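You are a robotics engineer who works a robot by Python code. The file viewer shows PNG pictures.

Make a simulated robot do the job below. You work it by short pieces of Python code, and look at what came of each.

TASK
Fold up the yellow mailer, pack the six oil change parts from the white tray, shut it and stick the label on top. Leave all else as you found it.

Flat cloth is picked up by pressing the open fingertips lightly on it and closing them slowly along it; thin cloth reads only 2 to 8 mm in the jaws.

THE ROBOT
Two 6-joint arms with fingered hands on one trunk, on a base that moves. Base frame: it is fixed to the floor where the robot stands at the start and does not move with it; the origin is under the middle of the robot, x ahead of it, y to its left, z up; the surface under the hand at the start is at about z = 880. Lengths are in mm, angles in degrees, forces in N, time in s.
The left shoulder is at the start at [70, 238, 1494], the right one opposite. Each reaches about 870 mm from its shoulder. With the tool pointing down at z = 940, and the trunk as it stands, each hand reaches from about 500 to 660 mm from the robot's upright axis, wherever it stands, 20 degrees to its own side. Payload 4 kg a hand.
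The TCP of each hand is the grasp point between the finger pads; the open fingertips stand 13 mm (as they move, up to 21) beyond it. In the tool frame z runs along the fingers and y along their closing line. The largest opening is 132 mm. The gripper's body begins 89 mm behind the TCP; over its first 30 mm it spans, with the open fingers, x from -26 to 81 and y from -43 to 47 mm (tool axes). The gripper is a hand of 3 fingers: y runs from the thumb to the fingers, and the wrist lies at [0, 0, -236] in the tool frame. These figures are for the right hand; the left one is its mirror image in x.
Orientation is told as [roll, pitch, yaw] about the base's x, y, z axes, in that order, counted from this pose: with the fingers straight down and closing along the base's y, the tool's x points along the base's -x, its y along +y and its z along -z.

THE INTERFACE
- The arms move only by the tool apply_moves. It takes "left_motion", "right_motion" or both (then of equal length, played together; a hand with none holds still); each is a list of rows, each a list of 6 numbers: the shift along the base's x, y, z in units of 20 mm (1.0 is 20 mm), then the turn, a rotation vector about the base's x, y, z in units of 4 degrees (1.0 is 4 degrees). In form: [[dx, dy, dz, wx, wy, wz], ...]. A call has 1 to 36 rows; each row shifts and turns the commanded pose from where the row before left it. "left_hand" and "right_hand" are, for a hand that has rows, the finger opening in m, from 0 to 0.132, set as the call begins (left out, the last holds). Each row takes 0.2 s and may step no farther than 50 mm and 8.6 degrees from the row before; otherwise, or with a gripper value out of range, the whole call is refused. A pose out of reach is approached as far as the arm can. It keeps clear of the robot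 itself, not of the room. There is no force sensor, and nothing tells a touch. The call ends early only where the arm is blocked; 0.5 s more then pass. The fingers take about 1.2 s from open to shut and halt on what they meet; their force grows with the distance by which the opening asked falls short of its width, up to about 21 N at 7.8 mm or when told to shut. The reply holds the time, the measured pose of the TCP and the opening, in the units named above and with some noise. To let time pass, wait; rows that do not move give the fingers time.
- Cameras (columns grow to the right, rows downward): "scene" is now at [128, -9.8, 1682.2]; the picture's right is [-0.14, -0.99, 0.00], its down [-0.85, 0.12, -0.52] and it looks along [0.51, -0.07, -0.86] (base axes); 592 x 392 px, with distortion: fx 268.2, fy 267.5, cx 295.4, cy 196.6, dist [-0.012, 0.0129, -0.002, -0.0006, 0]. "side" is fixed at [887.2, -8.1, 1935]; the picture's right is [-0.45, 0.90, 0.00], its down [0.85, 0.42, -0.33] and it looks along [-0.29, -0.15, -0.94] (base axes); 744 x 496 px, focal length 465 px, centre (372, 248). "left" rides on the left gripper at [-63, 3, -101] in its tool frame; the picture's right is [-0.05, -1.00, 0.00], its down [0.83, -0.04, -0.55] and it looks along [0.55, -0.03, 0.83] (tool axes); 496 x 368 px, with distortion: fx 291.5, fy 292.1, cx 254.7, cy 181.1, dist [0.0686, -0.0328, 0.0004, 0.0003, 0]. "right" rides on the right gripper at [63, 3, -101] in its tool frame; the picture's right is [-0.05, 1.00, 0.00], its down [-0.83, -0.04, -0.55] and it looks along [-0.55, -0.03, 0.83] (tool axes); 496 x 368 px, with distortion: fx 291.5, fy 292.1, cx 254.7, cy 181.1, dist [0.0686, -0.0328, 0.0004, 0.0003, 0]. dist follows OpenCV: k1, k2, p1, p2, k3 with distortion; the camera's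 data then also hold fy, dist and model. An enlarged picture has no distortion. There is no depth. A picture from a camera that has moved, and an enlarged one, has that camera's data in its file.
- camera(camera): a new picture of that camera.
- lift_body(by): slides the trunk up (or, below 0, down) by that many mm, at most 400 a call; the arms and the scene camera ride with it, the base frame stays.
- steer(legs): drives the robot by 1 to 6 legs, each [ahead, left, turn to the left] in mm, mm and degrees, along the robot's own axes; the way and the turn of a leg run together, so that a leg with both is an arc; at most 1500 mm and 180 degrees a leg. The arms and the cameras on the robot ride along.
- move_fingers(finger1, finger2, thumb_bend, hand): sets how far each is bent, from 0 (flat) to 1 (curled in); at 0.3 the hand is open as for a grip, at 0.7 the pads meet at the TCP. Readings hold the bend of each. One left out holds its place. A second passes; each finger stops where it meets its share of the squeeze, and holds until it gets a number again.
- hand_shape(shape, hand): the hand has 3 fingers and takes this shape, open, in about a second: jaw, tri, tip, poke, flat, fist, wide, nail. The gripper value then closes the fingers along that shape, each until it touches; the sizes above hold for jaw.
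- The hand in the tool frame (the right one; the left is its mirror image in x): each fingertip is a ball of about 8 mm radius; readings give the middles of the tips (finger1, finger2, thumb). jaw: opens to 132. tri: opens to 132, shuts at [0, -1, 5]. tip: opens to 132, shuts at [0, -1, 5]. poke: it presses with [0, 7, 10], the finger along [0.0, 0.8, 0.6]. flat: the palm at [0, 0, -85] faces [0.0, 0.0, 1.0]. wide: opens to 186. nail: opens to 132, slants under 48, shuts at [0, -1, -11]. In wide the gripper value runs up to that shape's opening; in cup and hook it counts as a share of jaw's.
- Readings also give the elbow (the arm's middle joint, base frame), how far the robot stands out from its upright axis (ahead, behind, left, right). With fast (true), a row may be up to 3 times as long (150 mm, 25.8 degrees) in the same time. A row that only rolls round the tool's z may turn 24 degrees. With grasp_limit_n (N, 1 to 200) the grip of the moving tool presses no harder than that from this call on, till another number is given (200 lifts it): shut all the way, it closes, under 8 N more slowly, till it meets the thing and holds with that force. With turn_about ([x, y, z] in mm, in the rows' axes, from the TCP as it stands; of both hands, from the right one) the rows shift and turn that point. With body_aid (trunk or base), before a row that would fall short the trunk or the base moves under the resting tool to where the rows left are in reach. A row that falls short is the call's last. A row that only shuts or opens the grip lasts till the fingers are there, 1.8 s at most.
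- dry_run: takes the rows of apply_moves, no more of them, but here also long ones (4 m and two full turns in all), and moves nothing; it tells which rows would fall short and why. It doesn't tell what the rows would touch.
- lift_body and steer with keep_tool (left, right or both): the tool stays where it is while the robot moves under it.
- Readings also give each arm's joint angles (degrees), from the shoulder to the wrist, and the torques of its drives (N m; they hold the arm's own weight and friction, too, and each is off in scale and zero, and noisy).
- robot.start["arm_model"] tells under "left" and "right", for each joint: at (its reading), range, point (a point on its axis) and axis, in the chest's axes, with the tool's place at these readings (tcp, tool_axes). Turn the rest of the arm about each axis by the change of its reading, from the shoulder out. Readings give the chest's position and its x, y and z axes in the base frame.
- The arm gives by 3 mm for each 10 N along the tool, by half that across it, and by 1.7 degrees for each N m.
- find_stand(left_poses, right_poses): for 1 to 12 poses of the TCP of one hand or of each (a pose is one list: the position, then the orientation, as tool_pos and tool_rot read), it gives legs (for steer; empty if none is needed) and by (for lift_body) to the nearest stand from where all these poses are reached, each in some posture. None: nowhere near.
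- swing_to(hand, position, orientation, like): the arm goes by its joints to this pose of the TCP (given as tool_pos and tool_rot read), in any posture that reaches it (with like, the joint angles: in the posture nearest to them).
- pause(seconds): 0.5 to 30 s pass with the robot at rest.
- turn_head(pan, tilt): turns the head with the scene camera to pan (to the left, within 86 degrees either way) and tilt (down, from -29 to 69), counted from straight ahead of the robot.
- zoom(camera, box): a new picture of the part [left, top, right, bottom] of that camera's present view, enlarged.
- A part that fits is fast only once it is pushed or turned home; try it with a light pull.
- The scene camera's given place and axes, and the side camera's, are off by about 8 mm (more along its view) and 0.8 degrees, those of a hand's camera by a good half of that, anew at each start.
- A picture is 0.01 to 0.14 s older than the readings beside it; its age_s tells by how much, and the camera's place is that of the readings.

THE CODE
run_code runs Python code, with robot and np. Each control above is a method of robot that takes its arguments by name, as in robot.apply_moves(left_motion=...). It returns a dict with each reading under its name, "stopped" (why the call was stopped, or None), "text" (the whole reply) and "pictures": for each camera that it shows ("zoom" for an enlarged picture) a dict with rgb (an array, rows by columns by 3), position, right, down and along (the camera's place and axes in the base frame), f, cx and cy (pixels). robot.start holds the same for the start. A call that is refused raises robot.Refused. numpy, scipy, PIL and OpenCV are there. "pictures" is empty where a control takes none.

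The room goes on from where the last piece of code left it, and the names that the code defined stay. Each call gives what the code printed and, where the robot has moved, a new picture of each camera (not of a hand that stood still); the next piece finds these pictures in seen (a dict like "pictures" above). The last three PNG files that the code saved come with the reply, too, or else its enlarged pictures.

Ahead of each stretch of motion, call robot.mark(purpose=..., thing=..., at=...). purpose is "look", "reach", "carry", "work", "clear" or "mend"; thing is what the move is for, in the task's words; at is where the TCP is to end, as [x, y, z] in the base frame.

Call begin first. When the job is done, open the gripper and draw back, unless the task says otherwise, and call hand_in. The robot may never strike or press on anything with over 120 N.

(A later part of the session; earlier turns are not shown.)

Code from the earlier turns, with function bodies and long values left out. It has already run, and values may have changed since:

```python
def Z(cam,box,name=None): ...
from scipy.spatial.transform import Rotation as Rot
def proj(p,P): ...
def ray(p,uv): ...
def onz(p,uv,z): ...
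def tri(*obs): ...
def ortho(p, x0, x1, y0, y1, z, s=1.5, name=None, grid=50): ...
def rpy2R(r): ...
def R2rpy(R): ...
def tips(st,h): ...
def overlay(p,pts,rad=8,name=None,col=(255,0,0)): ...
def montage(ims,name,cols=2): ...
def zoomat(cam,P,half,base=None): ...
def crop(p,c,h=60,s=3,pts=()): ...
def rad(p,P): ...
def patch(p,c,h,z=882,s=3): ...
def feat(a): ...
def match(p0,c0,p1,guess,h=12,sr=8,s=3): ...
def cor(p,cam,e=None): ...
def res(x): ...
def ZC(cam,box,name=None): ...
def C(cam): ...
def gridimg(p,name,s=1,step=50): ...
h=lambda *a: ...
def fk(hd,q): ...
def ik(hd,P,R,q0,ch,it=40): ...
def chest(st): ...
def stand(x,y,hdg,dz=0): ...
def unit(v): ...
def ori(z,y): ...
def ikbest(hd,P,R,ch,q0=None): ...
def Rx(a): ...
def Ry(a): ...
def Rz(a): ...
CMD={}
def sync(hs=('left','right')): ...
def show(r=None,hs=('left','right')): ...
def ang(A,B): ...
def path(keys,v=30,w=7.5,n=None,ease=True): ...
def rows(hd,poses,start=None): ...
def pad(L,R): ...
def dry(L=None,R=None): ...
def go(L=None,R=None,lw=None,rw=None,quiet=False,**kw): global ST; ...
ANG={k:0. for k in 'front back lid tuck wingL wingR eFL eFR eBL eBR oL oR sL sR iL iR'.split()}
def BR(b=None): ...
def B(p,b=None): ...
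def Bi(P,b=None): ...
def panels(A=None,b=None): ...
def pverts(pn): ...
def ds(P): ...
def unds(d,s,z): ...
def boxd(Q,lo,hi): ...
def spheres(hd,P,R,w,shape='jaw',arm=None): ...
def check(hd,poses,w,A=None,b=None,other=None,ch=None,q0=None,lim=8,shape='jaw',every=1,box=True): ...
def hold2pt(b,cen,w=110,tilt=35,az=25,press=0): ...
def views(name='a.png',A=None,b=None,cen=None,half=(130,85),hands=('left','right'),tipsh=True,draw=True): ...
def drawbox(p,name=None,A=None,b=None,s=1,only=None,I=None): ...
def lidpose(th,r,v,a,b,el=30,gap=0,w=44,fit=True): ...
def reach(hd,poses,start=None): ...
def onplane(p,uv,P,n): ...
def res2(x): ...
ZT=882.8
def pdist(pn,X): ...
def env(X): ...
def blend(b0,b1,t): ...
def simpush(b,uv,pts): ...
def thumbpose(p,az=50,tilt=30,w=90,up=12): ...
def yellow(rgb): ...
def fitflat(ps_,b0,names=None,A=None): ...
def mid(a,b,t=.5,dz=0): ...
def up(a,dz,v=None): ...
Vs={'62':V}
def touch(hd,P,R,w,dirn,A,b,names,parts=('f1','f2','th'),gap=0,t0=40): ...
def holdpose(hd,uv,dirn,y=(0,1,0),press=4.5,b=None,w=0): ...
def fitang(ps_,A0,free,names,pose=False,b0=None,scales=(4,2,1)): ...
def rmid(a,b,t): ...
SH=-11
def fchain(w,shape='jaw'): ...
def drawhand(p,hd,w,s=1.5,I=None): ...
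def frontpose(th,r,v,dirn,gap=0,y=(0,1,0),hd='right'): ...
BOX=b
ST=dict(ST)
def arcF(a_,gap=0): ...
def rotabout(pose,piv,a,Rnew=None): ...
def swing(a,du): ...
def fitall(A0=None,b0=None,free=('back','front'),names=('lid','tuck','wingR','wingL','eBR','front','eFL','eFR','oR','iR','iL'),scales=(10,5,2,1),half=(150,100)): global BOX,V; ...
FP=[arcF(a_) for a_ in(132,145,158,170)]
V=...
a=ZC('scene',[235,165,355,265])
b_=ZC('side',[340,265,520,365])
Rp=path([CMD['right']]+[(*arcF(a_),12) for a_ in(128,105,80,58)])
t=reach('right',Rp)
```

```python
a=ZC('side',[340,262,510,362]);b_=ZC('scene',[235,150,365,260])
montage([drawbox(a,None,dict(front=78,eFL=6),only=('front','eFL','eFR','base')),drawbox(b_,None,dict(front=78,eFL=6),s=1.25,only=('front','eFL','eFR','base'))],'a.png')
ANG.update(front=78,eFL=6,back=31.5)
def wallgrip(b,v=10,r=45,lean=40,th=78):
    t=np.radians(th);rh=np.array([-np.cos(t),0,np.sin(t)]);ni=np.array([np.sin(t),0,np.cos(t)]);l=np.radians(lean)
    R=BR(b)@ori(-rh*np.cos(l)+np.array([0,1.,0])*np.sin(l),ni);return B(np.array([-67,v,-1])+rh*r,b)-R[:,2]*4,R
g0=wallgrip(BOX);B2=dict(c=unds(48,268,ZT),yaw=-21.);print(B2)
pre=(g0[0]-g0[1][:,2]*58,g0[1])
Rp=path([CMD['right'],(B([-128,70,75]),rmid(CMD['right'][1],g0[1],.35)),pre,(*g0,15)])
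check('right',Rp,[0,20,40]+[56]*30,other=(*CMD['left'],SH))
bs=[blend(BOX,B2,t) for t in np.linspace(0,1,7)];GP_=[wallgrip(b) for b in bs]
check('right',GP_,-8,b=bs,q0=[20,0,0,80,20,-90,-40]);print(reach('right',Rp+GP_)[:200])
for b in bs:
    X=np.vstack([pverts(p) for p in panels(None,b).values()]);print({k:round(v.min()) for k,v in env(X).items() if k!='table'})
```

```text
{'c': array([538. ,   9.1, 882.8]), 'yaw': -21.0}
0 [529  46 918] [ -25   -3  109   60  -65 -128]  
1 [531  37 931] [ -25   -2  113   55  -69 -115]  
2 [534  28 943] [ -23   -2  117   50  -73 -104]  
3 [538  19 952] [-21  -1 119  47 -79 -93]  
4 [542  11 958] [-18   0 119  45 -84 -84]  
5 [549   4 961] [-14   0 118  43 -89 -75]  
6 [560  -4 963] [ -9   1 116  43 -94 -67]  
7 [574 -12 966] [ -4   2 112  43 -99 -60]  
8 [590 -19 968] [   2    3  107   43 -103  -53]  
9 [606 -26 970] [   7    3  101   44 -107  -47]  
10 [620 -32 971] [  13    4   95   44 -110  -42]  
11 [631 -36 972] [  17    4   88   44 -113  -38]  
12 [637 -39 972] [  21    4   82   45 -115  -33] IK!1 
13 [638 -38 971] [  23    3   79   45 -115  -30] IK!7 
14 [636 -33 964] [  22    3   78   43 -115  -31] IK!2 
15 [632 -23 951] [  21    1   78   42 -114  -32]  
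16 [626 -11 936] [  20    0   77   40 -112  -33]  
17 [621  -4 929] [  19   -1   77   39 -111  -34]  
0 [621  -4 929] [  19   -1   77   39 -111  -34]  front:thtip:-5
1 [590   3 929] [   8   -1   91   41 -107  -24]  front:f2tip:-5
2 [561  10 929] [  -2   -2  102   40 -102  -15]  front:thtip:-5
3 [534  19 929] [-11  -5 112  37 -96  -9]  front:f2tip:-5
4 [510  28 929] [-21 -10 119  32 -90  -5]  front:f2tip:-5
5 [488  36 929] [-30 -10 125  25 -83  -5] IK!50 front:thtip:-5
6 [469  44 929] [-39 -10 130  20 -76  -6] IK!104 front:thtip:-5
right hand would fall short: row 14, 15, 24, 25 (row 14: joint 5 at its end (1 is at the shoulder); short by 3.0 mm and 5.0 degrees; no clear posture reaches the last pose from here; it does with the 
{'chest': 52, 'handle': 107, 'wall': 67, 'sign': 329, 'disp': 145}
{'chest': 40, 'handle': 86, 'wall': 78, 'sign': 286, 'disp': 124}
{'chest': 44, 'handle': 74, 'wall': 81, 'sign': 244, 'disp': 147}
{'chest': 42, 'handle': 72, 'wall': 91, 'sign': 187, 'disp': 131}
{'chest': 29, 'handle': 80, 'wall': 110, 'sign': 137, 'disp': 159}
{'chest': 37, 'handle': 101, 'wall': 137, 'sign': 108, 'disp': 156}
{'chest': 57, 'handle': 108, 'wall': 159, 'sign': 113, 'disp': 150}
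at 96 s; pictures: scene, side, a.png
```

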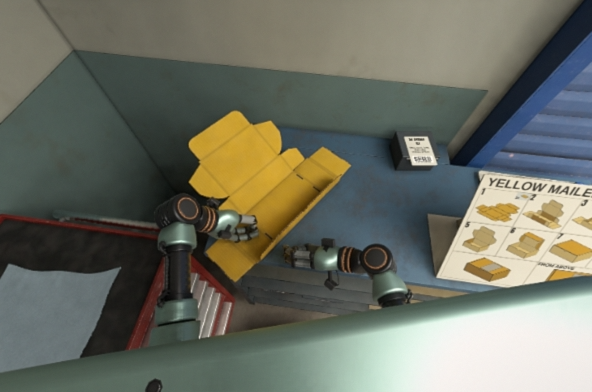

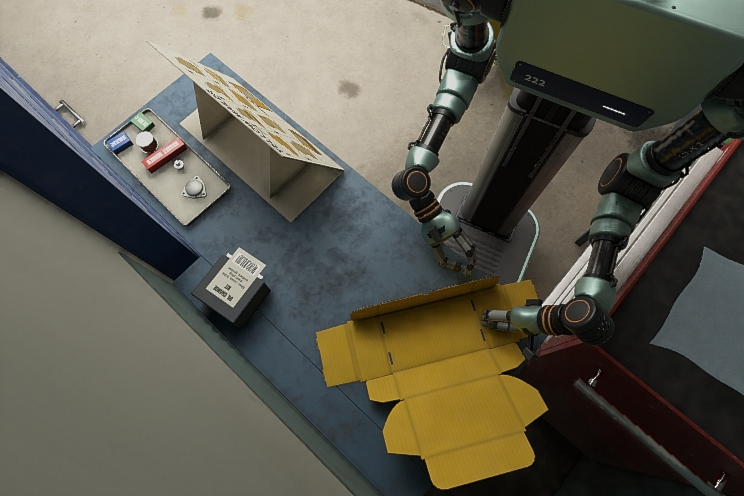

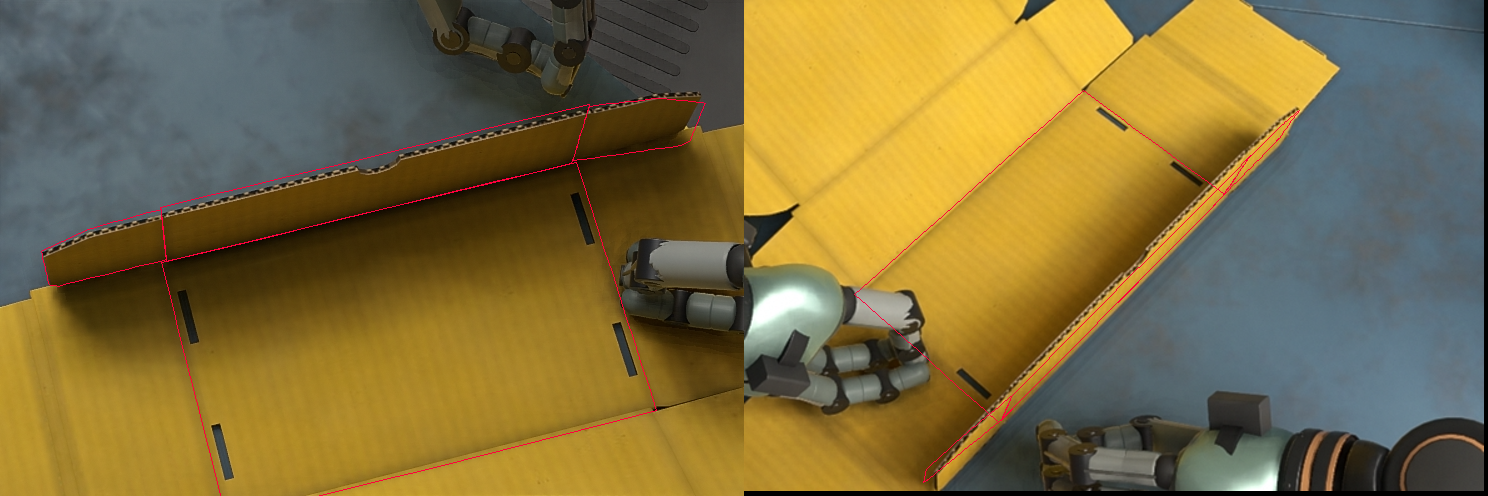

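```python
ANG.update(front=81,eFL=0)
def wallgrip(b,v=-48,r=44,lean=42,th=81,tt=74):
    t=np.radians(th);rh=np.array([-np.cos(t),0,np.sin(t)]);t2=np.radians(tt);r2=np.array([-np.cos(t2),0,np.sin(t2)]);ni=np.array([np.sin(t2),0,np.cos(t2)]);l=np.radians(lean)
    R=BR(b)@ori(-r2*np.cos(l)+np.array([0,1.,0])*np.sin(l),ni);return B(np.array([-67,v,-1])+rh*r,b)-R[:,2]*4,R
ch=(chest(ST)[0]+[0,0,98],chest(ST)[1])
g0=wallgrip(BOX);pre=(g0[0]-g0[1][:,2]*56,g0[1]);R1=up(CMD['right'],98)
Rp=path([R1,pre,(*g0,15)])
check('right',Rp,[0,20,40]+[50]*30,other=(*up(CMD['left'],98),SH),ch=ch,every=2)
GP_=[wallgrip(b) for b in bs]
check('right',GP_,-8,b=bs,q0=[20,0,0,80,20,-90,-40],ch=ch)
for b in bs: check('left',[up(CMD['left'],98)],SH,b=b,ch=ch)
```

```text
0 [ 540   39 1009] [ -23   -1  106   62  -64 -128]  
2 [ 580   -3 1007] [ -14    6  103   59  -69 -107]  
4 [ 613  -35 1003] [ -5   9  97  57 -77 -91]  
6 [639 -57 997] [  4  10  88  54 -84 -79]  
8 [658 -72 990] [ 13  10  77  52 -91 -69]  
10 [670 -80 981] [ 22   9  63  49 -96 -62]  
12 [675 -84 971] [ 32   8  45  46 -98 -56]  
14 [673 -77 957] [ 36   7  36  44 -95 -56]  
16 [664 -54 934] [ 35   5  32  43 -91 -58]  
17 [660 -48 928] [ 35   4  32  43 -90 -58]  
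0 [660 -48 928] [ 35   4  32  43 -90 -58]  front:f1tip:-6
1 [621 -47 928] [ 16   6  61  48 -91 -43]  front:f1tip:-6
2 [583 -44 928] [  2   7  78  52 -86 -33]  front:f1tip:-6
3 [546 -38 928] [ -9   8  90  53 -78 -24]  front:f1tip:-6
4 [512 -31 928] [-20   6 100  51 -69 -17]  front:f1tip:-6
5 [480 -22 928] [-30   3 106  47 -60 -12]  front:f1tip:-6
6 [450 -11 928] [-39  -4 110  43 -51 -10]  front:f1tip:-6
0 [609 137 991] [  0  -8  96  29 -89 107]  
0 [609 137 991] [  0  -8  96  29 -89 107]  
0 [609 137 991] [  0  -8  96  29 -89 107]  
0 [609 137 991] [  0  -8  96  29 -89 107]  
0 [609 137 991] [  0  -8  96  29 -89 107]  
0 [609 137 991] [  0  -8  96  29 -89 107]  
0 [609 137 991] [  0  -8  96  29 -89 107]
at 96 s; pictures: none, as the robot has not moved
```

```python
robot.mark(purpose='mend',thing='yellow mailer',at=g0[0].tolist())
z0=ST['chest position'][2];ST=robot.lift_body(by=96);print(ST['chest position'][2]-z0, ST['trunk travel left (down, up)'])
show();sync()
fitall(names=('lid','tuck','wingR','wingL','eBR','eBL','oR','iR','iL','oL'),free=('back',),scales=(4,2,1))
g0=wallgrip(BOX);pre=(g0[0]-g0[1][:,2]*56,g0[1])
Rp=path([CMD['right'],pre,(*g0,15)]);t=reach('right',Rp);print(t[:100])
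if t.startswith('every'):
    go(R=Rp,rw=50)
    V=views(cen=B([-20,-30,30]),half=(90,60))
```

```text
93.59999999999991 [-936.0, 4.0]
t 97.5 stopped None base [170.4, 75.6, 0.1] chest z 1489.0
left [608.2 137.1 989. ] err [-0.9  0.  96.4] [ 0.   0.3 -0.1] w 0.0 q [ -1.   -8.1  98.   28.2 -90.3 107.6] 
    tq [6.24, -2.29, 6.58, 0.42, 0.17, 0.06] tips [[-12.4, 2.8, 4.1], [12.4, -0.1, 3.5], [-0.6, -1.3, 2.2]]
right [ 528.8   50.7 1006.4] err [-0.3 -0.1 95.4] [-0.6  0.3 -0.1] w 0.0 q [ -26.3   -3.5  107.6   61.9  -63.8 -133.8] 
    tq [0.63, -2.15, 7.08, 0.6, -0.05, 0.07] tips [[12.1, 1.0, 4.4], [-12.2, 1.1, 3.6], [0.0, -0.9, 0.8]]
{'back': 31.3} [685.5  37.9  39.8] inliers 0.53
tips L [[15.0, 121.0, 100.0], [-8.0, 129.0, 104.0], [4.0, 123.0, 105.0]] R [[-116.0, 119.0, 114.0], [-102.0, 106.0, 131.0], [-111.0, 110.0, 123.0]]
every row is in reach
right fingertips at the last pose, as now bent (base frame): [[651.0, -41.0, 9
t 106.4 stopped None base [170.4, 75.6, 0.1] chest z 1487.5
right [657.8 -49.5 928.3] err [-2.8 -0.6  0.2] [-0.1 -0.1  0. ] w 50.7 q [ 31.1   4.5  39.9  43.  -93.6 -55.1] 
    tq [16.73, 1.23, 5.98, 0.5, -0.4, 0.0] tips [[12.5, 32.7, 5.1], [-11.3, 32.7, 5.5], [0.0, -33.8, 3.8]]
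at 107 s; pictures: scene, right, left, side, a.png
```

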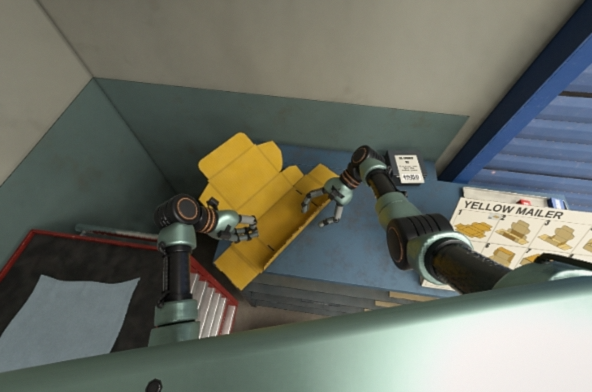

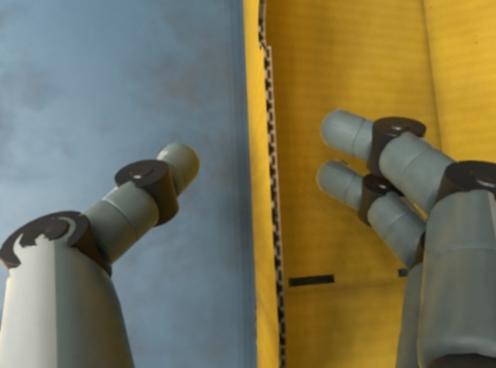

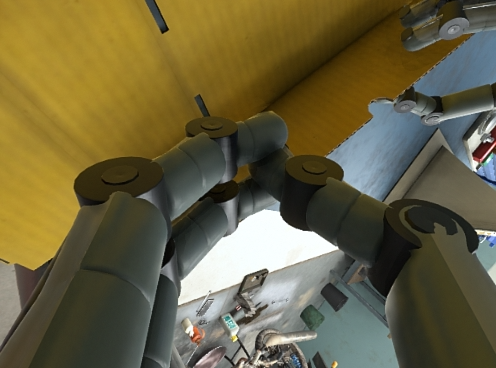

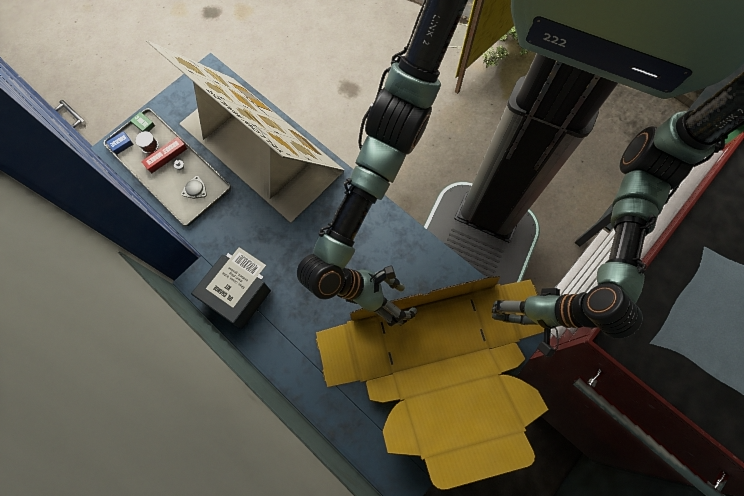

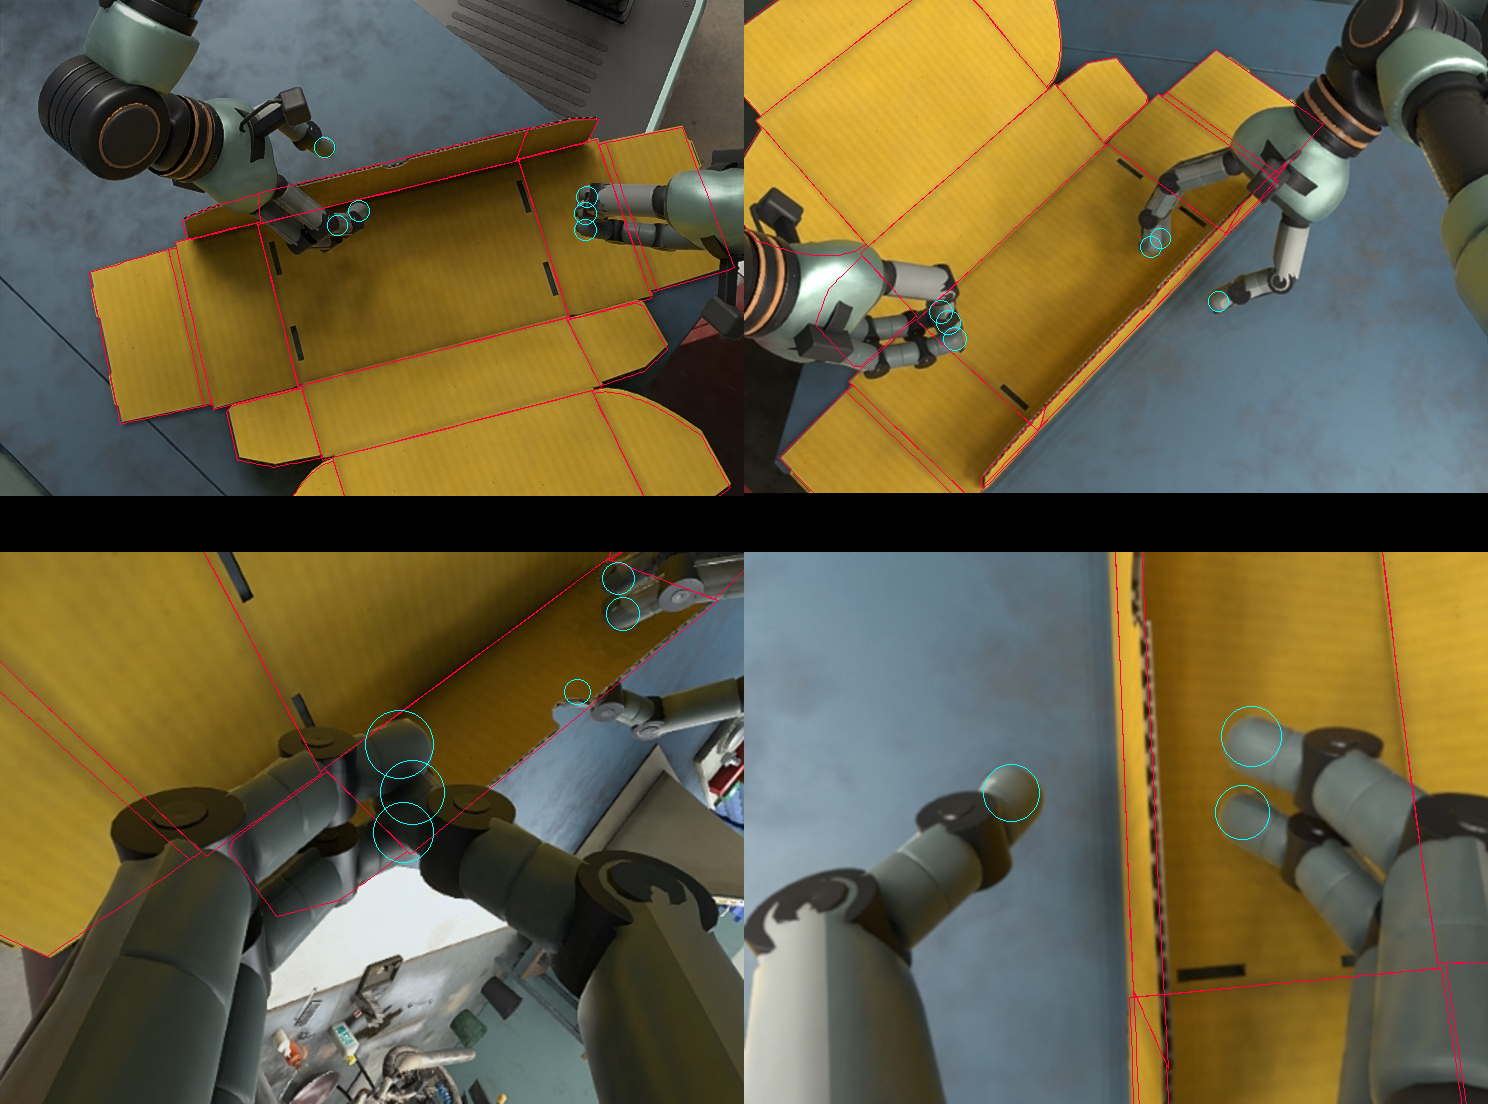

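```python
go(R=[CMD['right']],rw=0)
bs=[blend(BOX,B2,t) for t in np.linspace(0,1,9)]
Rp=path([CMD['right']]+[(*wallgrip(b),16) for b in bs[1:]],w=4.5);t=reach('right',Rp);print(len(Rp),t[:100])
if t.startswith('every'):
    robot.mark(purpose='carry',thing='yellow mailer',at=Rp[-1][0].tolist())
    go(R=Rp)
    fitall(b0=B2,names=('lid','tuck','wingR','wingL','eBR','eBL','oR','iR','iL','oL'),free=('back',))
```

```text
t 112.0 stopped None base [170.4, 75.6, 0.1] chest z 1487.5
right [657.8 -49.6 928.1] err [-2.8 -0.7 -0. ] [ 0.   0.2 -0. ] w 0.8 q [ 31.1   4.6  39.9  43.1 -93.5 -55.1] 
    tq [17.11, 0.2, 5.7, 0.53, -0.35, -0.02] tips [[12.5, 8.1, 5.4], [-12.2, 7.1, 3.8], [-0.9, -7.0, 3.1]]
15 every row is in reach
right fingertips at the last pose, as now bent (base frame): [[459.0, -3.0, 93
t 116.3 stopped None base [170.4, 75.6, 0.1] chest z 1488.2
right [447.7 -13.1 927.2] err [-2.4 -1.7 -0.9] [-0.2 -0.   0.1] w 0.0 q [-40.7  -3.6 112.3  42.7 -51.5  -9.7] 
    tq [-2.75, -1.76, 6.46, 0.43, 0.18, -0.06] tips [[12.0, 6.2, 5.3], [-11.7, 8.4, 4.4], [-0.9, -7.0, 3.1]]
{'back': 32.3} [535.6  15.7 -14.5] inliers 0.6
tips L [[52.0, 140.0, 102.0], [31.0, 126.0, 105.0], [43.0, 133.0, 106.0]] R [[-72.0, -38.0, 50.0], [-68.0, -57.0, 36.0], [-84.0, -48.0, 40.0]]
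at 120 s; pictures: scene, right, side, a.png
```

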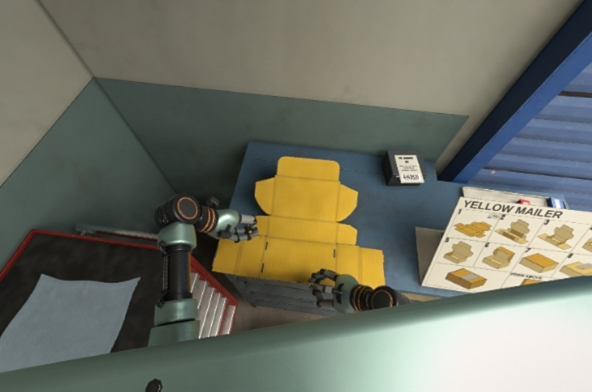

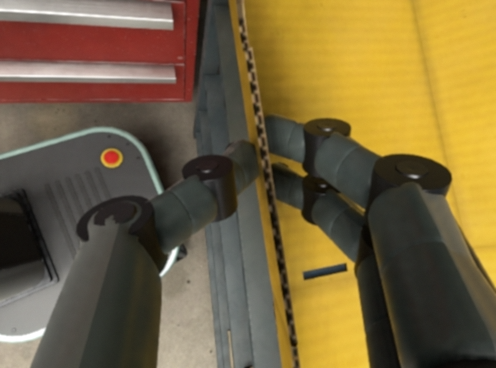

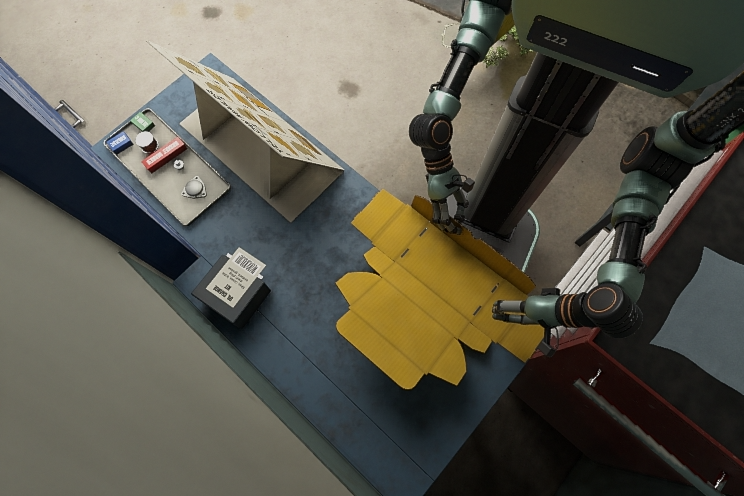

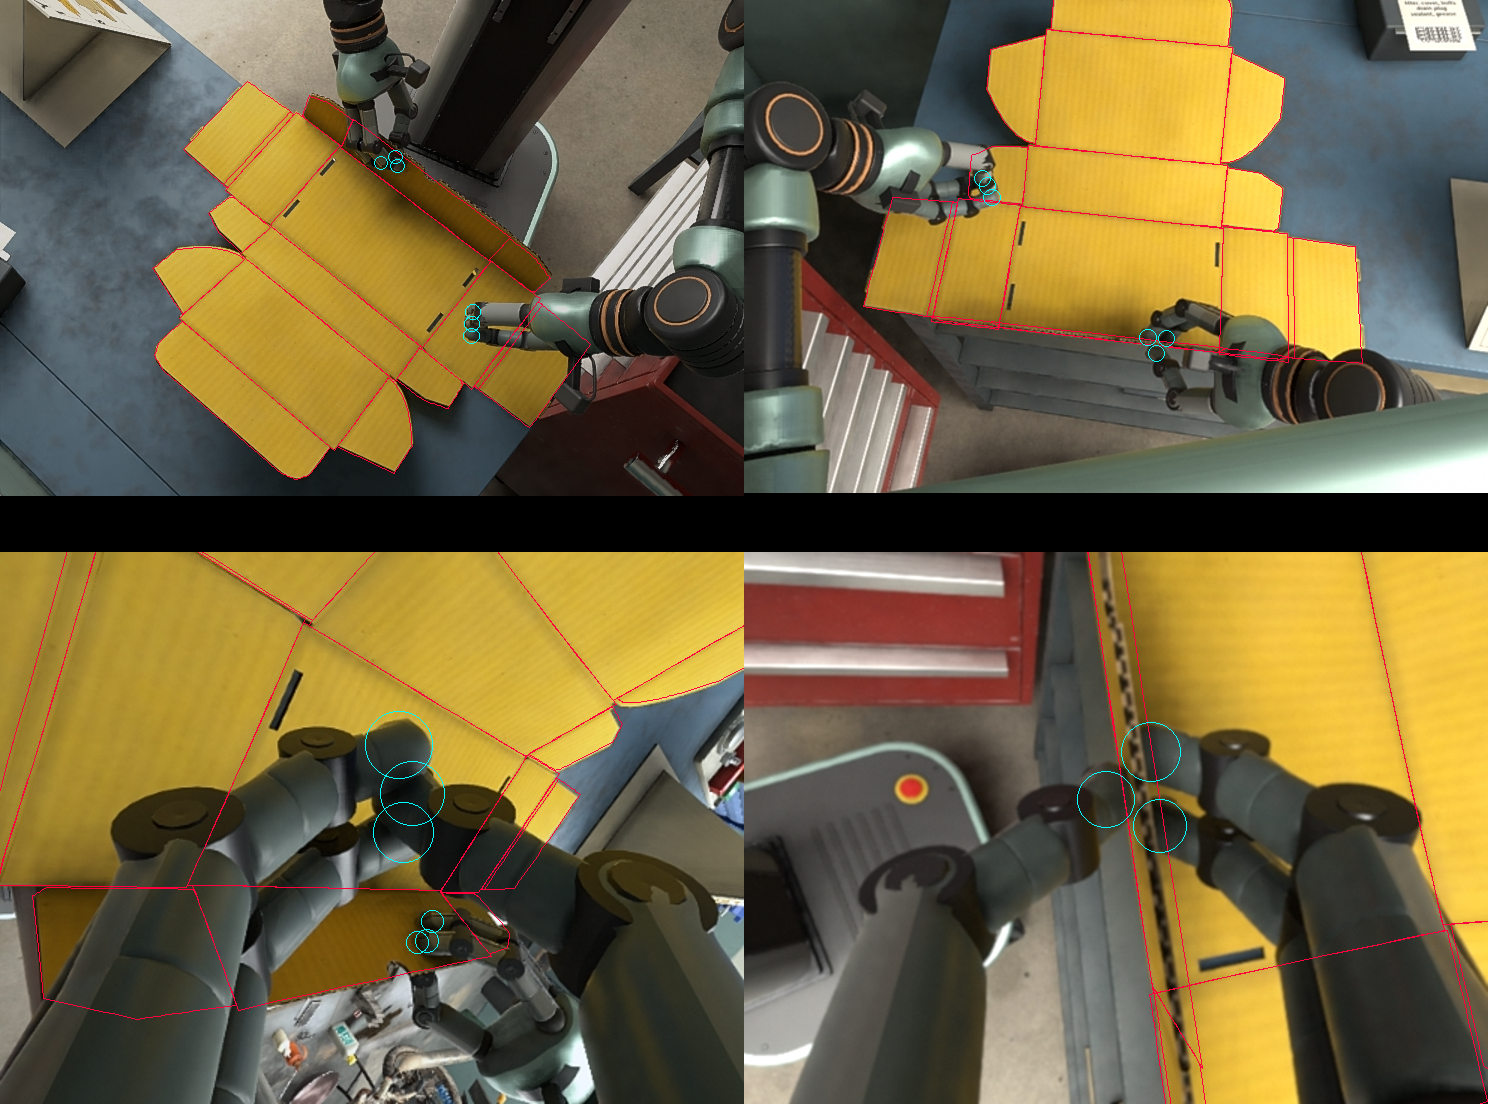

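```python
piv=CMD['right'][0].copy()
Rp=path([CMD['right'],rotabout(CMD['right'],piv,-6.5)],w=2.5,ease=False);t=reach('right',Rp);print(t[:60])
if t.startswith('every'):
    go(R=Rp)
    fitall(b0=dict(c=piv*[1,1,0]+[0,0,ZT]+Rz(-6)@((BOX['c']-piv)*[1,1,0]),yaw=BOX['yaw']-6),names=('lid','tuck','wingR','wingL','eBR','eBL','oR','iR','iL','oL'),free=('back',),scales=(5,2,1))
    print(ds(pverts(panels()['iR'])),ds(pverts(panels()['base'])))
```

```text
every row is in reach
right fingertips at the last pose, as 
t 122.9 stopped None base [170.4, 75.6, 0.1] chest z 1488.3
right [449.  -12.3 928.2] err [-1.1 -0.9  0.1] [-0.1  0.   0.2] w 1.1 q [-43.   -6.7 112.8  40.5 -46.7  -7. ] 
    tq [-4.67, -2.14, 5.85, 0.23, 0.22, 0.02] tips [[12.1, 7.6, 3.5], [-11.7, 8.4, 4.4], [-0.9, -7.0, 3.1]]
{'back': 32.6} [536.3  12.  -17. ] inliers 0.63
tips L [[44.0, 146.0, 102.0], [24.0, 131.0, 105.0], [35.0, 138.0, 106.0]] R [[-69.0, -39.0, 53.0], [-66.0, -56.0, 37.0], [-82.0, -46.0, 41.0]]
[[-22.2 454.2 881.8]
 [-21.  521.9 881.8]
 [101.9 524.3 881.8]
 [105.8 456.7 881.8]] [[-23.7 377.8 881.8]
 [110.3 380.5 881.8]
 [114.7 153.5 881.8]
 [-19.3 150.9 881.8]]
at 126 s; pictures: scene, right, side, a.png
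```

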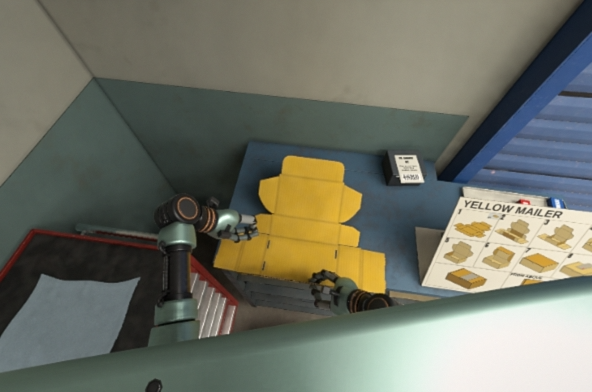

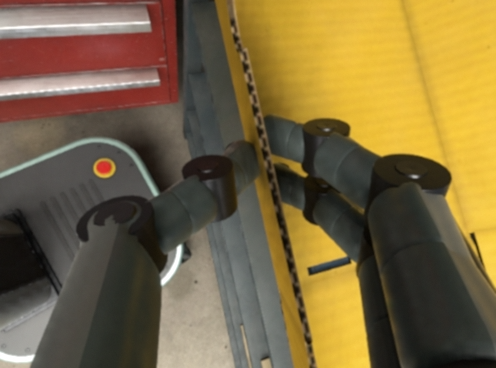

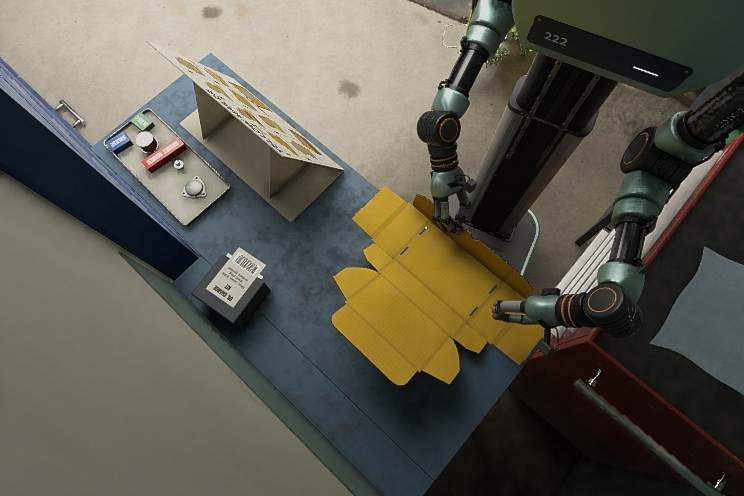

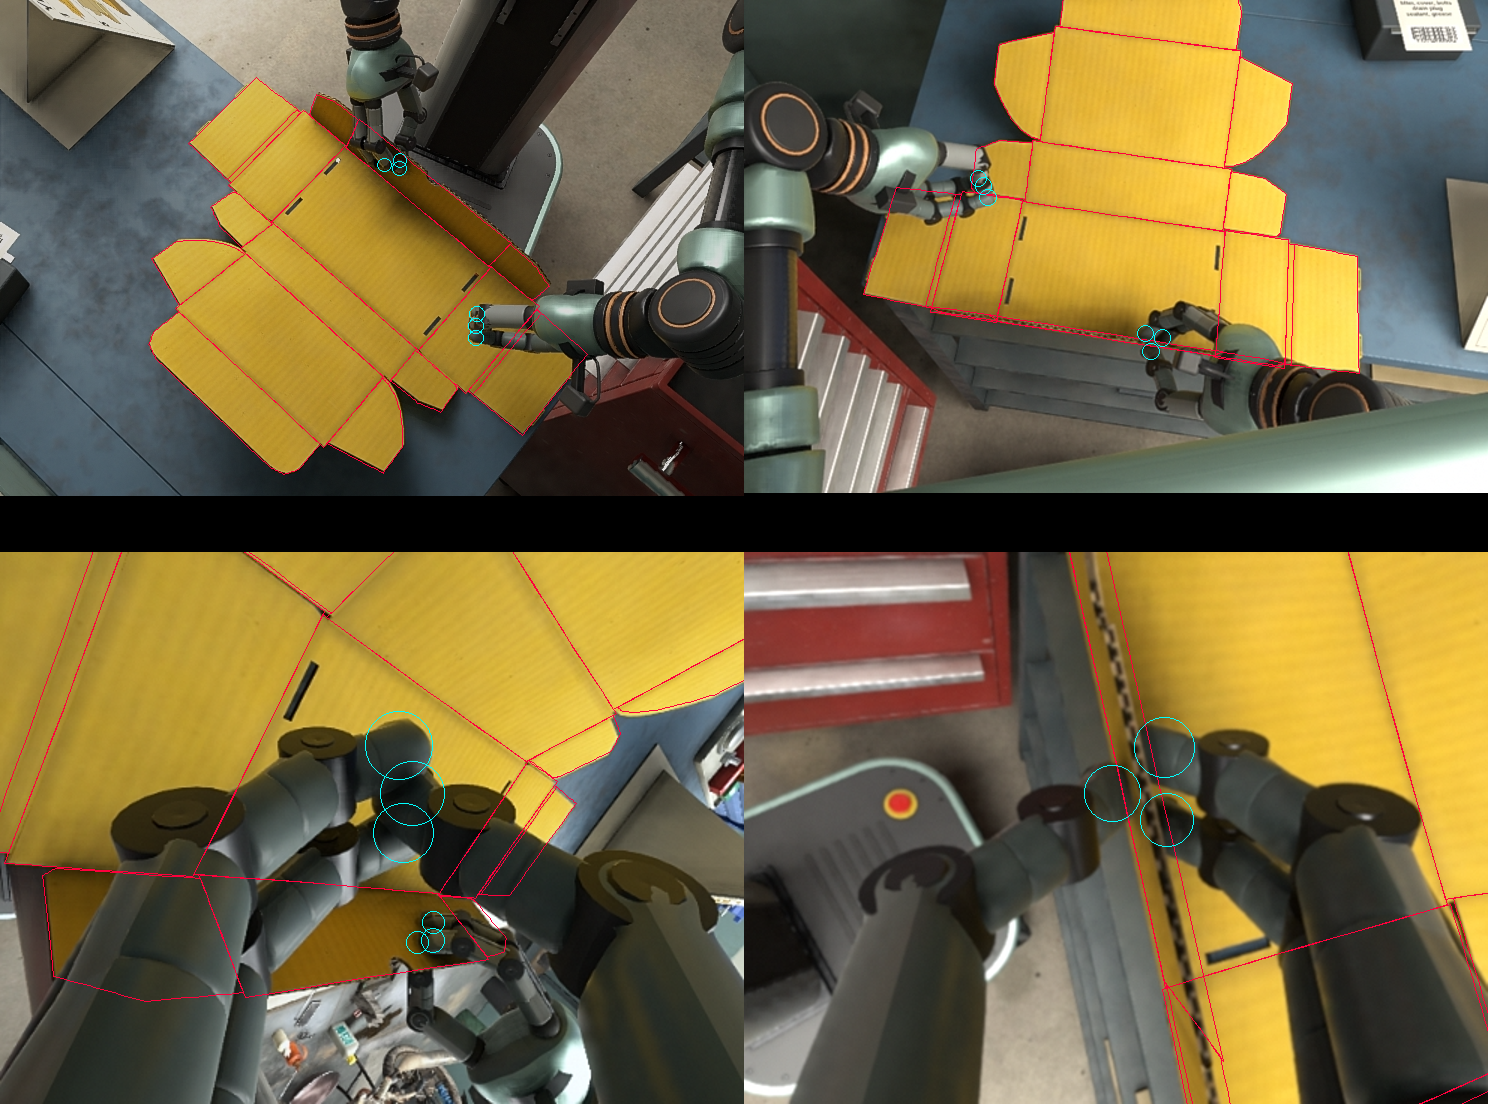

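```python
def hold2(hd,cen,w,dirn,y,press=4.5,b=None):
    """two-point hold: the thumb and the lower finger level on the board"""
    b=b or BOX;R=BR(b)@ori(dirn,y);m=1 if hd=='right' else -1;yv=w/2+8.5
    F=np.array([[12*m,yv,5.],[-12*m,yv,5.]]);f=F[np.argmin((F@R.T)[:,2])];th=np.array([0,-yv-.5,4.1])
    d=R@(f-th);ax=unit(np.cross(d,[0,0,1]));R=Rot.from_rotvec(-ax*np.arcsin(d[2]/np.linalg.norm(d))).as_matrix()@R
    return B([*cen,9.5-press],b)-R@(f+th)/2,R
def lidpush(th,r,v,a,el,gap=0,A=None):
    t=np.radians(th);rh=np.array([np.cos(t),0,np.sin(t)]);no=np.array([np.sin(t),0,-np.cos(t)])
    s_=np.sin(np.radians(el));R=BR()@ori([a,-np.sqrt(1-a*a-s_*s_),-s_],rh)
    P=B(np.array([67,v,-1])+rh*r)-R[:,2]*4
    return touch('left',P,R,SH,BR()@no,dict(A or {},back=th),BOX,('wingL','lid'),gap=gap),R
ch=(chest(ST)[0]+[0,0,-85],chest(ST)[1])
HR=hold2('right',(10,-200),52,(0,.26,-.96),(1,0,0))
check('right',[HR]*2,52,A=[dict(back=100),dict(back=138,lid=8)],ch=ch)
LA=[32.6,50,70,90,110,125,137];LR=[150,145,132,120,112,110,110];LV=[146,142,125,96,90,90,90];La=[.3,.15,0,-.1,0,.12,.2];LE=[18,20,22,25,28,30,32]
def arcB(a_,gap=0): return lidpush(a_,*[np.interp(a_,LA,x) for x in(LR,LV,La,LE)],gap)
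LP=[arcB(a_) for a_ in LA]
check('left',LP,SH,A=[dict(back=a_) for a_ in LA],ch=ch,other=(*HR,52),q0=[30,5,0,40,70,-70,10])
```

```text
0 [ 489 -178  894] [-24  24 121  33 -85  29]  table:thtip:-0 eBR:f1:5 oR:thtip:3 sR:thtip:-2 iR:thtip:-4
1 [ 489 -178  894] [-24  24 121  33 -85  29]  table:thtip:-0 eBR:f1tip:1 oR:thtip:3 sR:thtip:-2 iR:thtip:-4
0 [781  94 936] [ 53   0   2  75 -78 -70] IK!28 wingL:f1:0
1 [753  98 975] [ 56   0   2  69 -86 -82] IK!10 wingL:f1:0
2 [704  95 999] [ 170   -2    2   72 -111 -172] IK!1158 wingL:f1:0
3 [ 651   81 1003] [ 170   -3    2   90 -115 -172] IK!1125 lid:f1:0 wingL:f1:0
4 [610  87 996] [ 170   -3    2  104 -115 -172] IK!1116 lid:f1:0 wingL:f1:1
5 [584  95 986] [ 170   -3    2  112 -107 -172] IK!1147 lid:f1tip:0 wingL:f1:1
6 [564 101 975] [ 170   -3    2  115  -96 -172] IK!1177 lid:f1tip:0 wingL:f1:1
at 126 s; pictures: none, as the robot has not moved
```

```python
ch=(chest(ST)[0]+[0,0,-95],chest(ST)[1])
HR=hold2('right',(6,-208),52,(0,.26,-.96),(1,0,0))
check('right',[HR]*2,52,A=[dict(back=100),dict(back=138,lid=8)],ch=ch)
La=[.42,.28,.08,-.05,0,.12,.2];LE=[14,18,22,25,28,30,32]
LP=[arcB(a_) for a_ in LA]
check('left',LP,SH,A=[dict(back=a_) for a_ in LA],ch=ch,other=(*HR,52),q0=[30,5,0,40,70,-70,10])
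print([Bi(p[0]).round().tolist() for p in LP])
```

```text
0 [ 482 -184  894] [-26  28 123  36 -84  31]  table:thtip:-0 oR:f1tip:5 sR:f1tip:3 iR:thtip:-4
1 [ 482 -184  894] [-26  28 123  36 -84  31]  table:thtip:-0 oR:f1tip:5 sR:f1tip:3 iR:thtip:-4
0 [781  94 935] [ 42   0  19  81 -76 -65] IK!10 wingL:f1:0
1 [754  98 974] [ 38   0  37  73 -86 -67]  wingL:f1:0
2 [706  95 998] [ 34  -1  51  66 -99 -78]  wingL:f1:0
3 [ 651   81 1003] [  27   -4   65   60 -108  -96]  lid:f1:0 wingL:f1:0
4 [610  87 996] [  16   -5   81   58 -108 -113]  lid:f1:0 wingL:f1:1
5 [584  95 986] [   6   -4   94   58 -103 -126]  lid:f1tip:0 wingL:f1:1
6 [564 101 975] [  -1   -3  101   55  -99 -139]  lid:f1tip:0 wingL:f1:1
[[210.0, 149.0, 52.0], [183.0, 146.0, 91.0], [138.0, 129.0, 115.0], [90.0, 100.0, 121.0], [49.0, 94.0, 113.0], [21.0, 93.0, 103.0], [0.0, 93.0, 92.0]]
at 126 s; pictures: none, as the robot has not moved
```

```python
r0=CMD['right']
Rp=[r0,r0]+path([r0,(r0[0]-r0[1][:,2]*55+[0,0,22],r0[1],22),(B([-35,-150,112]),rmid(r0[1],HR[1],.55)),(B([0,-205,75]),HR[1]),(*up(HR,14),22)])
l1=arcB(32.6,6);Lpre=(l1[0]+BR()@[-25,42,25],rmid(CMD['left'][1],l1[1],.75))
check('right',Rp,[10,30]+[52]*30,every=1)
Lp=path([CMD['left'],(B([110,200,112]),rmid(CMD['left'][1],l1[1],.45)),(B([140,205,100]),rmid(CMD['left'][1],l1[1],.6))],n=len(Rp))
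check('left',Lp,SH,every=3);print(reach('right',Rp)[:100],reach('left',Lp)[:100])
```

```text
0 [450 -11 928] [-42  -7 112  40 -47  -7]  front:f2tip:3
1 [450 -11 928] [-42  -7 112  40 -47  -7]  
2 [442 -12 941] [-44  -8 115  39 -48  -6]  
3 [431 -18 963] [-48  -7 121  39 -50  -5]  
4 [425 -27 980] [-50  -5 125  40 -50  -2]  
5 [423 -38 989] [-51  -1 127  41 -50   1]  
6 [429 -56 992] [-49   3 129  35 -55  10]  
7 [442 -84 994] [-44  11 130  33 -61  19]  
8 [ 456 -113  995] [-39  18 130  34 -66  27]  
9 [ 464 -141  991] [-35  24 128  35 -71  30]  
10 [ 471 -170  976] [-31  27 123  36 -75  30]  
11 [ 476 -184  958] [-27  24 119  33 -80  27]  
12 [ 480 -184  940] [-26  22 115  32 -79  25]  
13 [ 482 -184  919] [-25  20 111  30 -77  22]  
14 [ 482 -184  908] [-24  19 108  30 -75  20]  
0 [613 140 990] [  0  -7  97  30 -89 105]  
3 [639 156 993] [  0  -3  95  37 -82  88]  
6 [665 166 994] [  2   1  91  45 -75  69]  
9 [691 171 995] [  5   3  84  54 -70  47]  
12 [717 170 990] [ 10   5  72  65 -67  21]  
14 [730 167 983] [ 14   5  63  70 -66   7]  
every row is in reach
right fingertips at the last pose, as now bent (base frame): [[491.0, -175.0,  every row is in reach
left fingertips at the last pose, as now bent (base frame): [[736.0, 159.0, 99
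at 128 s; pictures: scene, side
```

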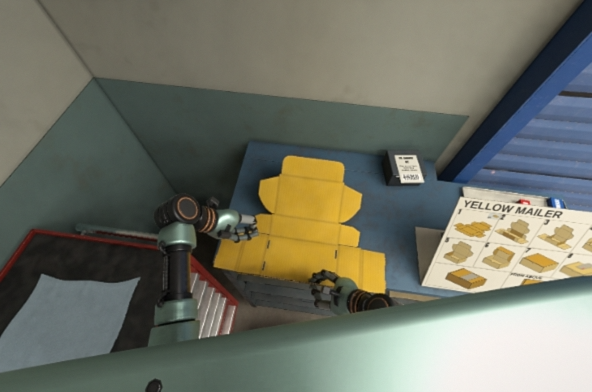

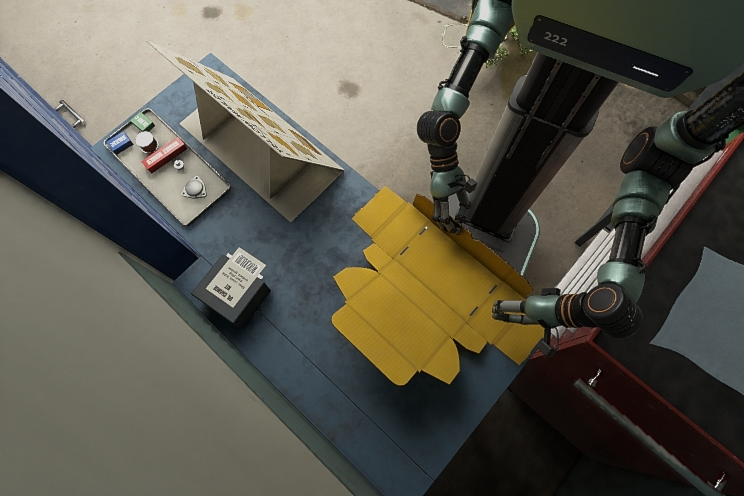

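```python
Rp=[r0,r0]+path([r0,(r0[0]-r0[1][:,2]*55+[0,0,22],r0[1],22),(B([-35,-150,116]),rmid(r0[1],HR[1],.55)),up(HR,95+16)])
l1=arcB(32.6,8);Lpre=(l1[0]+BR()@[-18,40,-4],l1[1])
Lp=path([CMD['left'],(B([130,195,128]),rmid(CMD['left'][1],l1[1],.55)),up(Lpre,95)]);print(len(Lp),len(Rp))
check('left',Lp,SH,every=4);t=reach('right',Rp);t2=reach('left',Lp);print(t[:100],t2[:100])
check('left',[Lpre],SH,ch=ch,q0=[30,5,0,40,70,-70,-60])
if t.startswith('every') and t2.startswith('every'):
    robot.mark(purpose='reach',thing='yellow mailer',at=HR[0].tolist())
    go(Lp,Rp,rw=52)
    ST=robot.lift_body(by=-95)
    for hd in CMD: CMD[hd]=up(CMD[hd],-95)
    show()
    fitall(names=('lid','tuck','wingR','wingL','eBR','eBL','oR','iR','iL','oL'),free=('back',),scales=(5,2,1))
```

```text
20 12
0 [614 140 990] [  0  -7  97  30 -89 104]  
4 [ 660  154 1000] [  2  -2  93  40 -78  76]  
8 [ 700  160 1008] [  6   3  83  55 -70  42]  
12 [ 735  159 1013] [ 15   5  67  71 -69   2]  
16 [ 764  147 1017] [ 30   5  38  82 -74 -41]  
18 [ 777  138 1019] [ 39   4  23  83 -78 -62] IK!11 
19 [ 780  136 1019] [ 39   4  23  83 -79 -65] IK!17 
every row is in reach
right fingertips at the last pose, as now bent (base frame): [[491.0, -175.0,  left hand would fall short: row 19, 20 (row 19: the arm is stretched; short by 3.0 mm and 3.0 degree
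0 [780 136 924] [ 48   4   6  84 -79 -74] IK!20
at 130 s; pictures: scene, side
```

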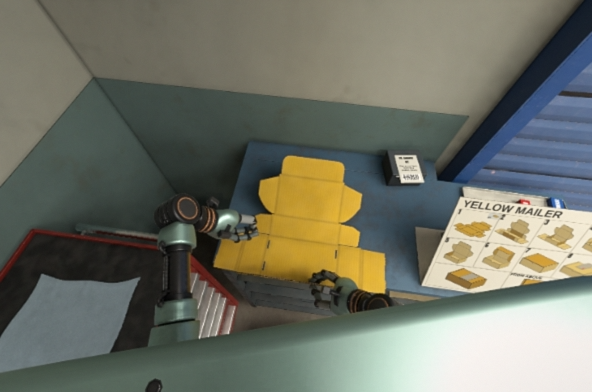

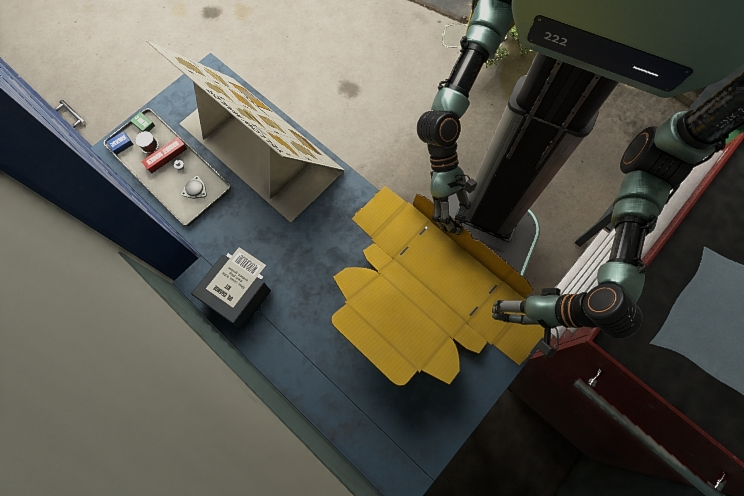

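```python
DZ=130;ch=(chest(ST)[0]+[0,0,-DZ],chest(ST)[1])
La=[.44,.3,.1,0,.05,.14,.2];LE=[18,19,20,21,24,27,30];LR=[146,143,132,120,112,110,110]
LP=[arcB(a_) for a_ in LA];l1=arcB(32.6,8);Lpre=(l1[0]+BR()@[-20,38,0],l1[1])
check('left',[Lpre]+LP,SH,A=[dict(back=a_) for a_ in [32.6]+LA],ch=ch,other=(*HR,52),q0=[30,5,0,40,70,-70,-60]);check('right',[HR],52,ch=ch)
Rp=[r0,r0]+path([r0,(r0[0]-r0[1][:,2]*55+[0,0,22],r0[1],22),(B([-35,-150,125]),rmid(r0[1],HR[1],.55)),up(HR,DZ+16)])
Lp=path([CMD['left'],(B([125,195,150]),rmid(CMD['left'][1],l1[1],.55)),up(Lpre,DZ)])
t=reach('right',Rp);t2=reach('left',Lp+[up(p,DZ) for p in LP]);print(t[:100],t2[:100])
if t.startswith('every') and t2.startswith('every'):
    robot.mark(purpose='reach',thing='yellow mailer',at=HR[0].tolist())
    go(Lp,Rp,rw=52)
    ST=robot.lift_body(by=-DZ)
    for hd in CMD: CMD[hd]=up(CMD[hd],-DZ)
    show()
    fitall(names=('lid','tuck','wingR','wingL','eBR','eBL','oR','iR','iL','oL'),free=('back',),scales=(5,2,1))
```

```text
0 [776 135 923] [ 33   4  41  77 -78 -53]  
1 [779  94 931] [ 33   0  43  74 -76 -50]  wingL:f1:0
2 [754  98 971] [ 33   0  52  71 -87 -57]  wingL:f1:0
3 [706  95 998] [  32   -1   59   69 -100  -72]  wingL:f1:0
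4 [ 653   81 1003] [  25   -3   71   67 -107  -90]  lid:f1:1 wingL:f1:0
5 [611  87 996] [  15   -3   87   65 -107 -106]  lid:f1:0 wingL:f1:0
6 [584  95 986] [   6   -3   98   62 -104 -120]  lid:f1:0 wingL:f1:1
7 [564 101 974] [  -1   -3  106   59 -101 -133]  lid:f1tip:0 wingL:f1:1
0 [ 482 -184  894] [-25  33 129  40 -87  37]  table:thtip:-0 oR:f1tip:5 sR:f1tip:3 iR:thtip:-4
every row is in reach
right fingertips at the last pose, as now bent (base frame): [[491.0, -175.0,  every row is in reach
left fingertips at the last pose, as now bent (base frame): [[555.0, 101.0, 10
t 137.0 stopped None base [170.4, 75.6, 0.1] chest z 1488.5
left [ 775.7  132.4 1052.9] err [ 0.  -2.3 -0.1] [-0.  -0.2 -0.3] w 0.0 q [ 31.9   3.6  44.   77.3 -78.8 -51.8] 
    tq [13.83, 0.96, 6.09, 0.9, -0.07, 0.05] tips [[-12.4, 2.8, 4.1], [12.4, -0.1, 3.5], [-0.6, -1.3, 2.2]]
right [ 481.5 -185.5 1040.8] err [-0.9 -1.4  1.1] [ 0.1 -0.3 -0. ] w 52.2 q [-27.6  39.6 132.8  43.1 -84.4  42.7] 
    tq [1.9, 6.32, 6.01, 0.2, 0.19, -0.09] tips [[12.1, 32.8, 4.7], [-12.3, 33.5, 4.3], [-0.2, -35.5, 3.9]]
t 139.3 stopped None base [170.4, 75.6, 0.1] chest z 1359.7
left [775.1 133.5 922.5] err [-0.6 -1.2 -0.5] [ 0.   0.1 -0.5] w 0.0 q [ 31.9   3.6  43.7  77.2 -78.8 -51.7] 
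    tq [13.89, 1.31, 5.65, 0.86, -0.03, 0.01] tips [[-12.4, 2.8, 4.1], [12.4, -0.1, 3.5], [-0.6, -1.3, 2.2]]
right [ 480.5 -184.4  911.6] err [-1.9 -0.3  1.9] [ 0.1 -0.  -0. ] w 52.2 q [-27.3  39.  132.6  42.8 -85.   42.3] 
    tq [1.74, 5.63, 5.31, 0.14, 0.34, -0.08] tips [[12.1, 32.8, 4.7], [-12.3, 33.5, 4.3], [-0.2, -35.5, 3.9]]
{'back': 32.9} [531.5  11.7 -17.1] inliers 0.62
tips L [[195.0, 179.0, 49.0], [204.0, 191.0, 30.0], [197.0, 186.0, 39.0]] R [[42.0, -189.0, 29.0], [43.0, -213.0, 23.0], [-26.0, -202.0, 23.0]]
at 142 s; pictures: scene, right, left, side, a.png
```

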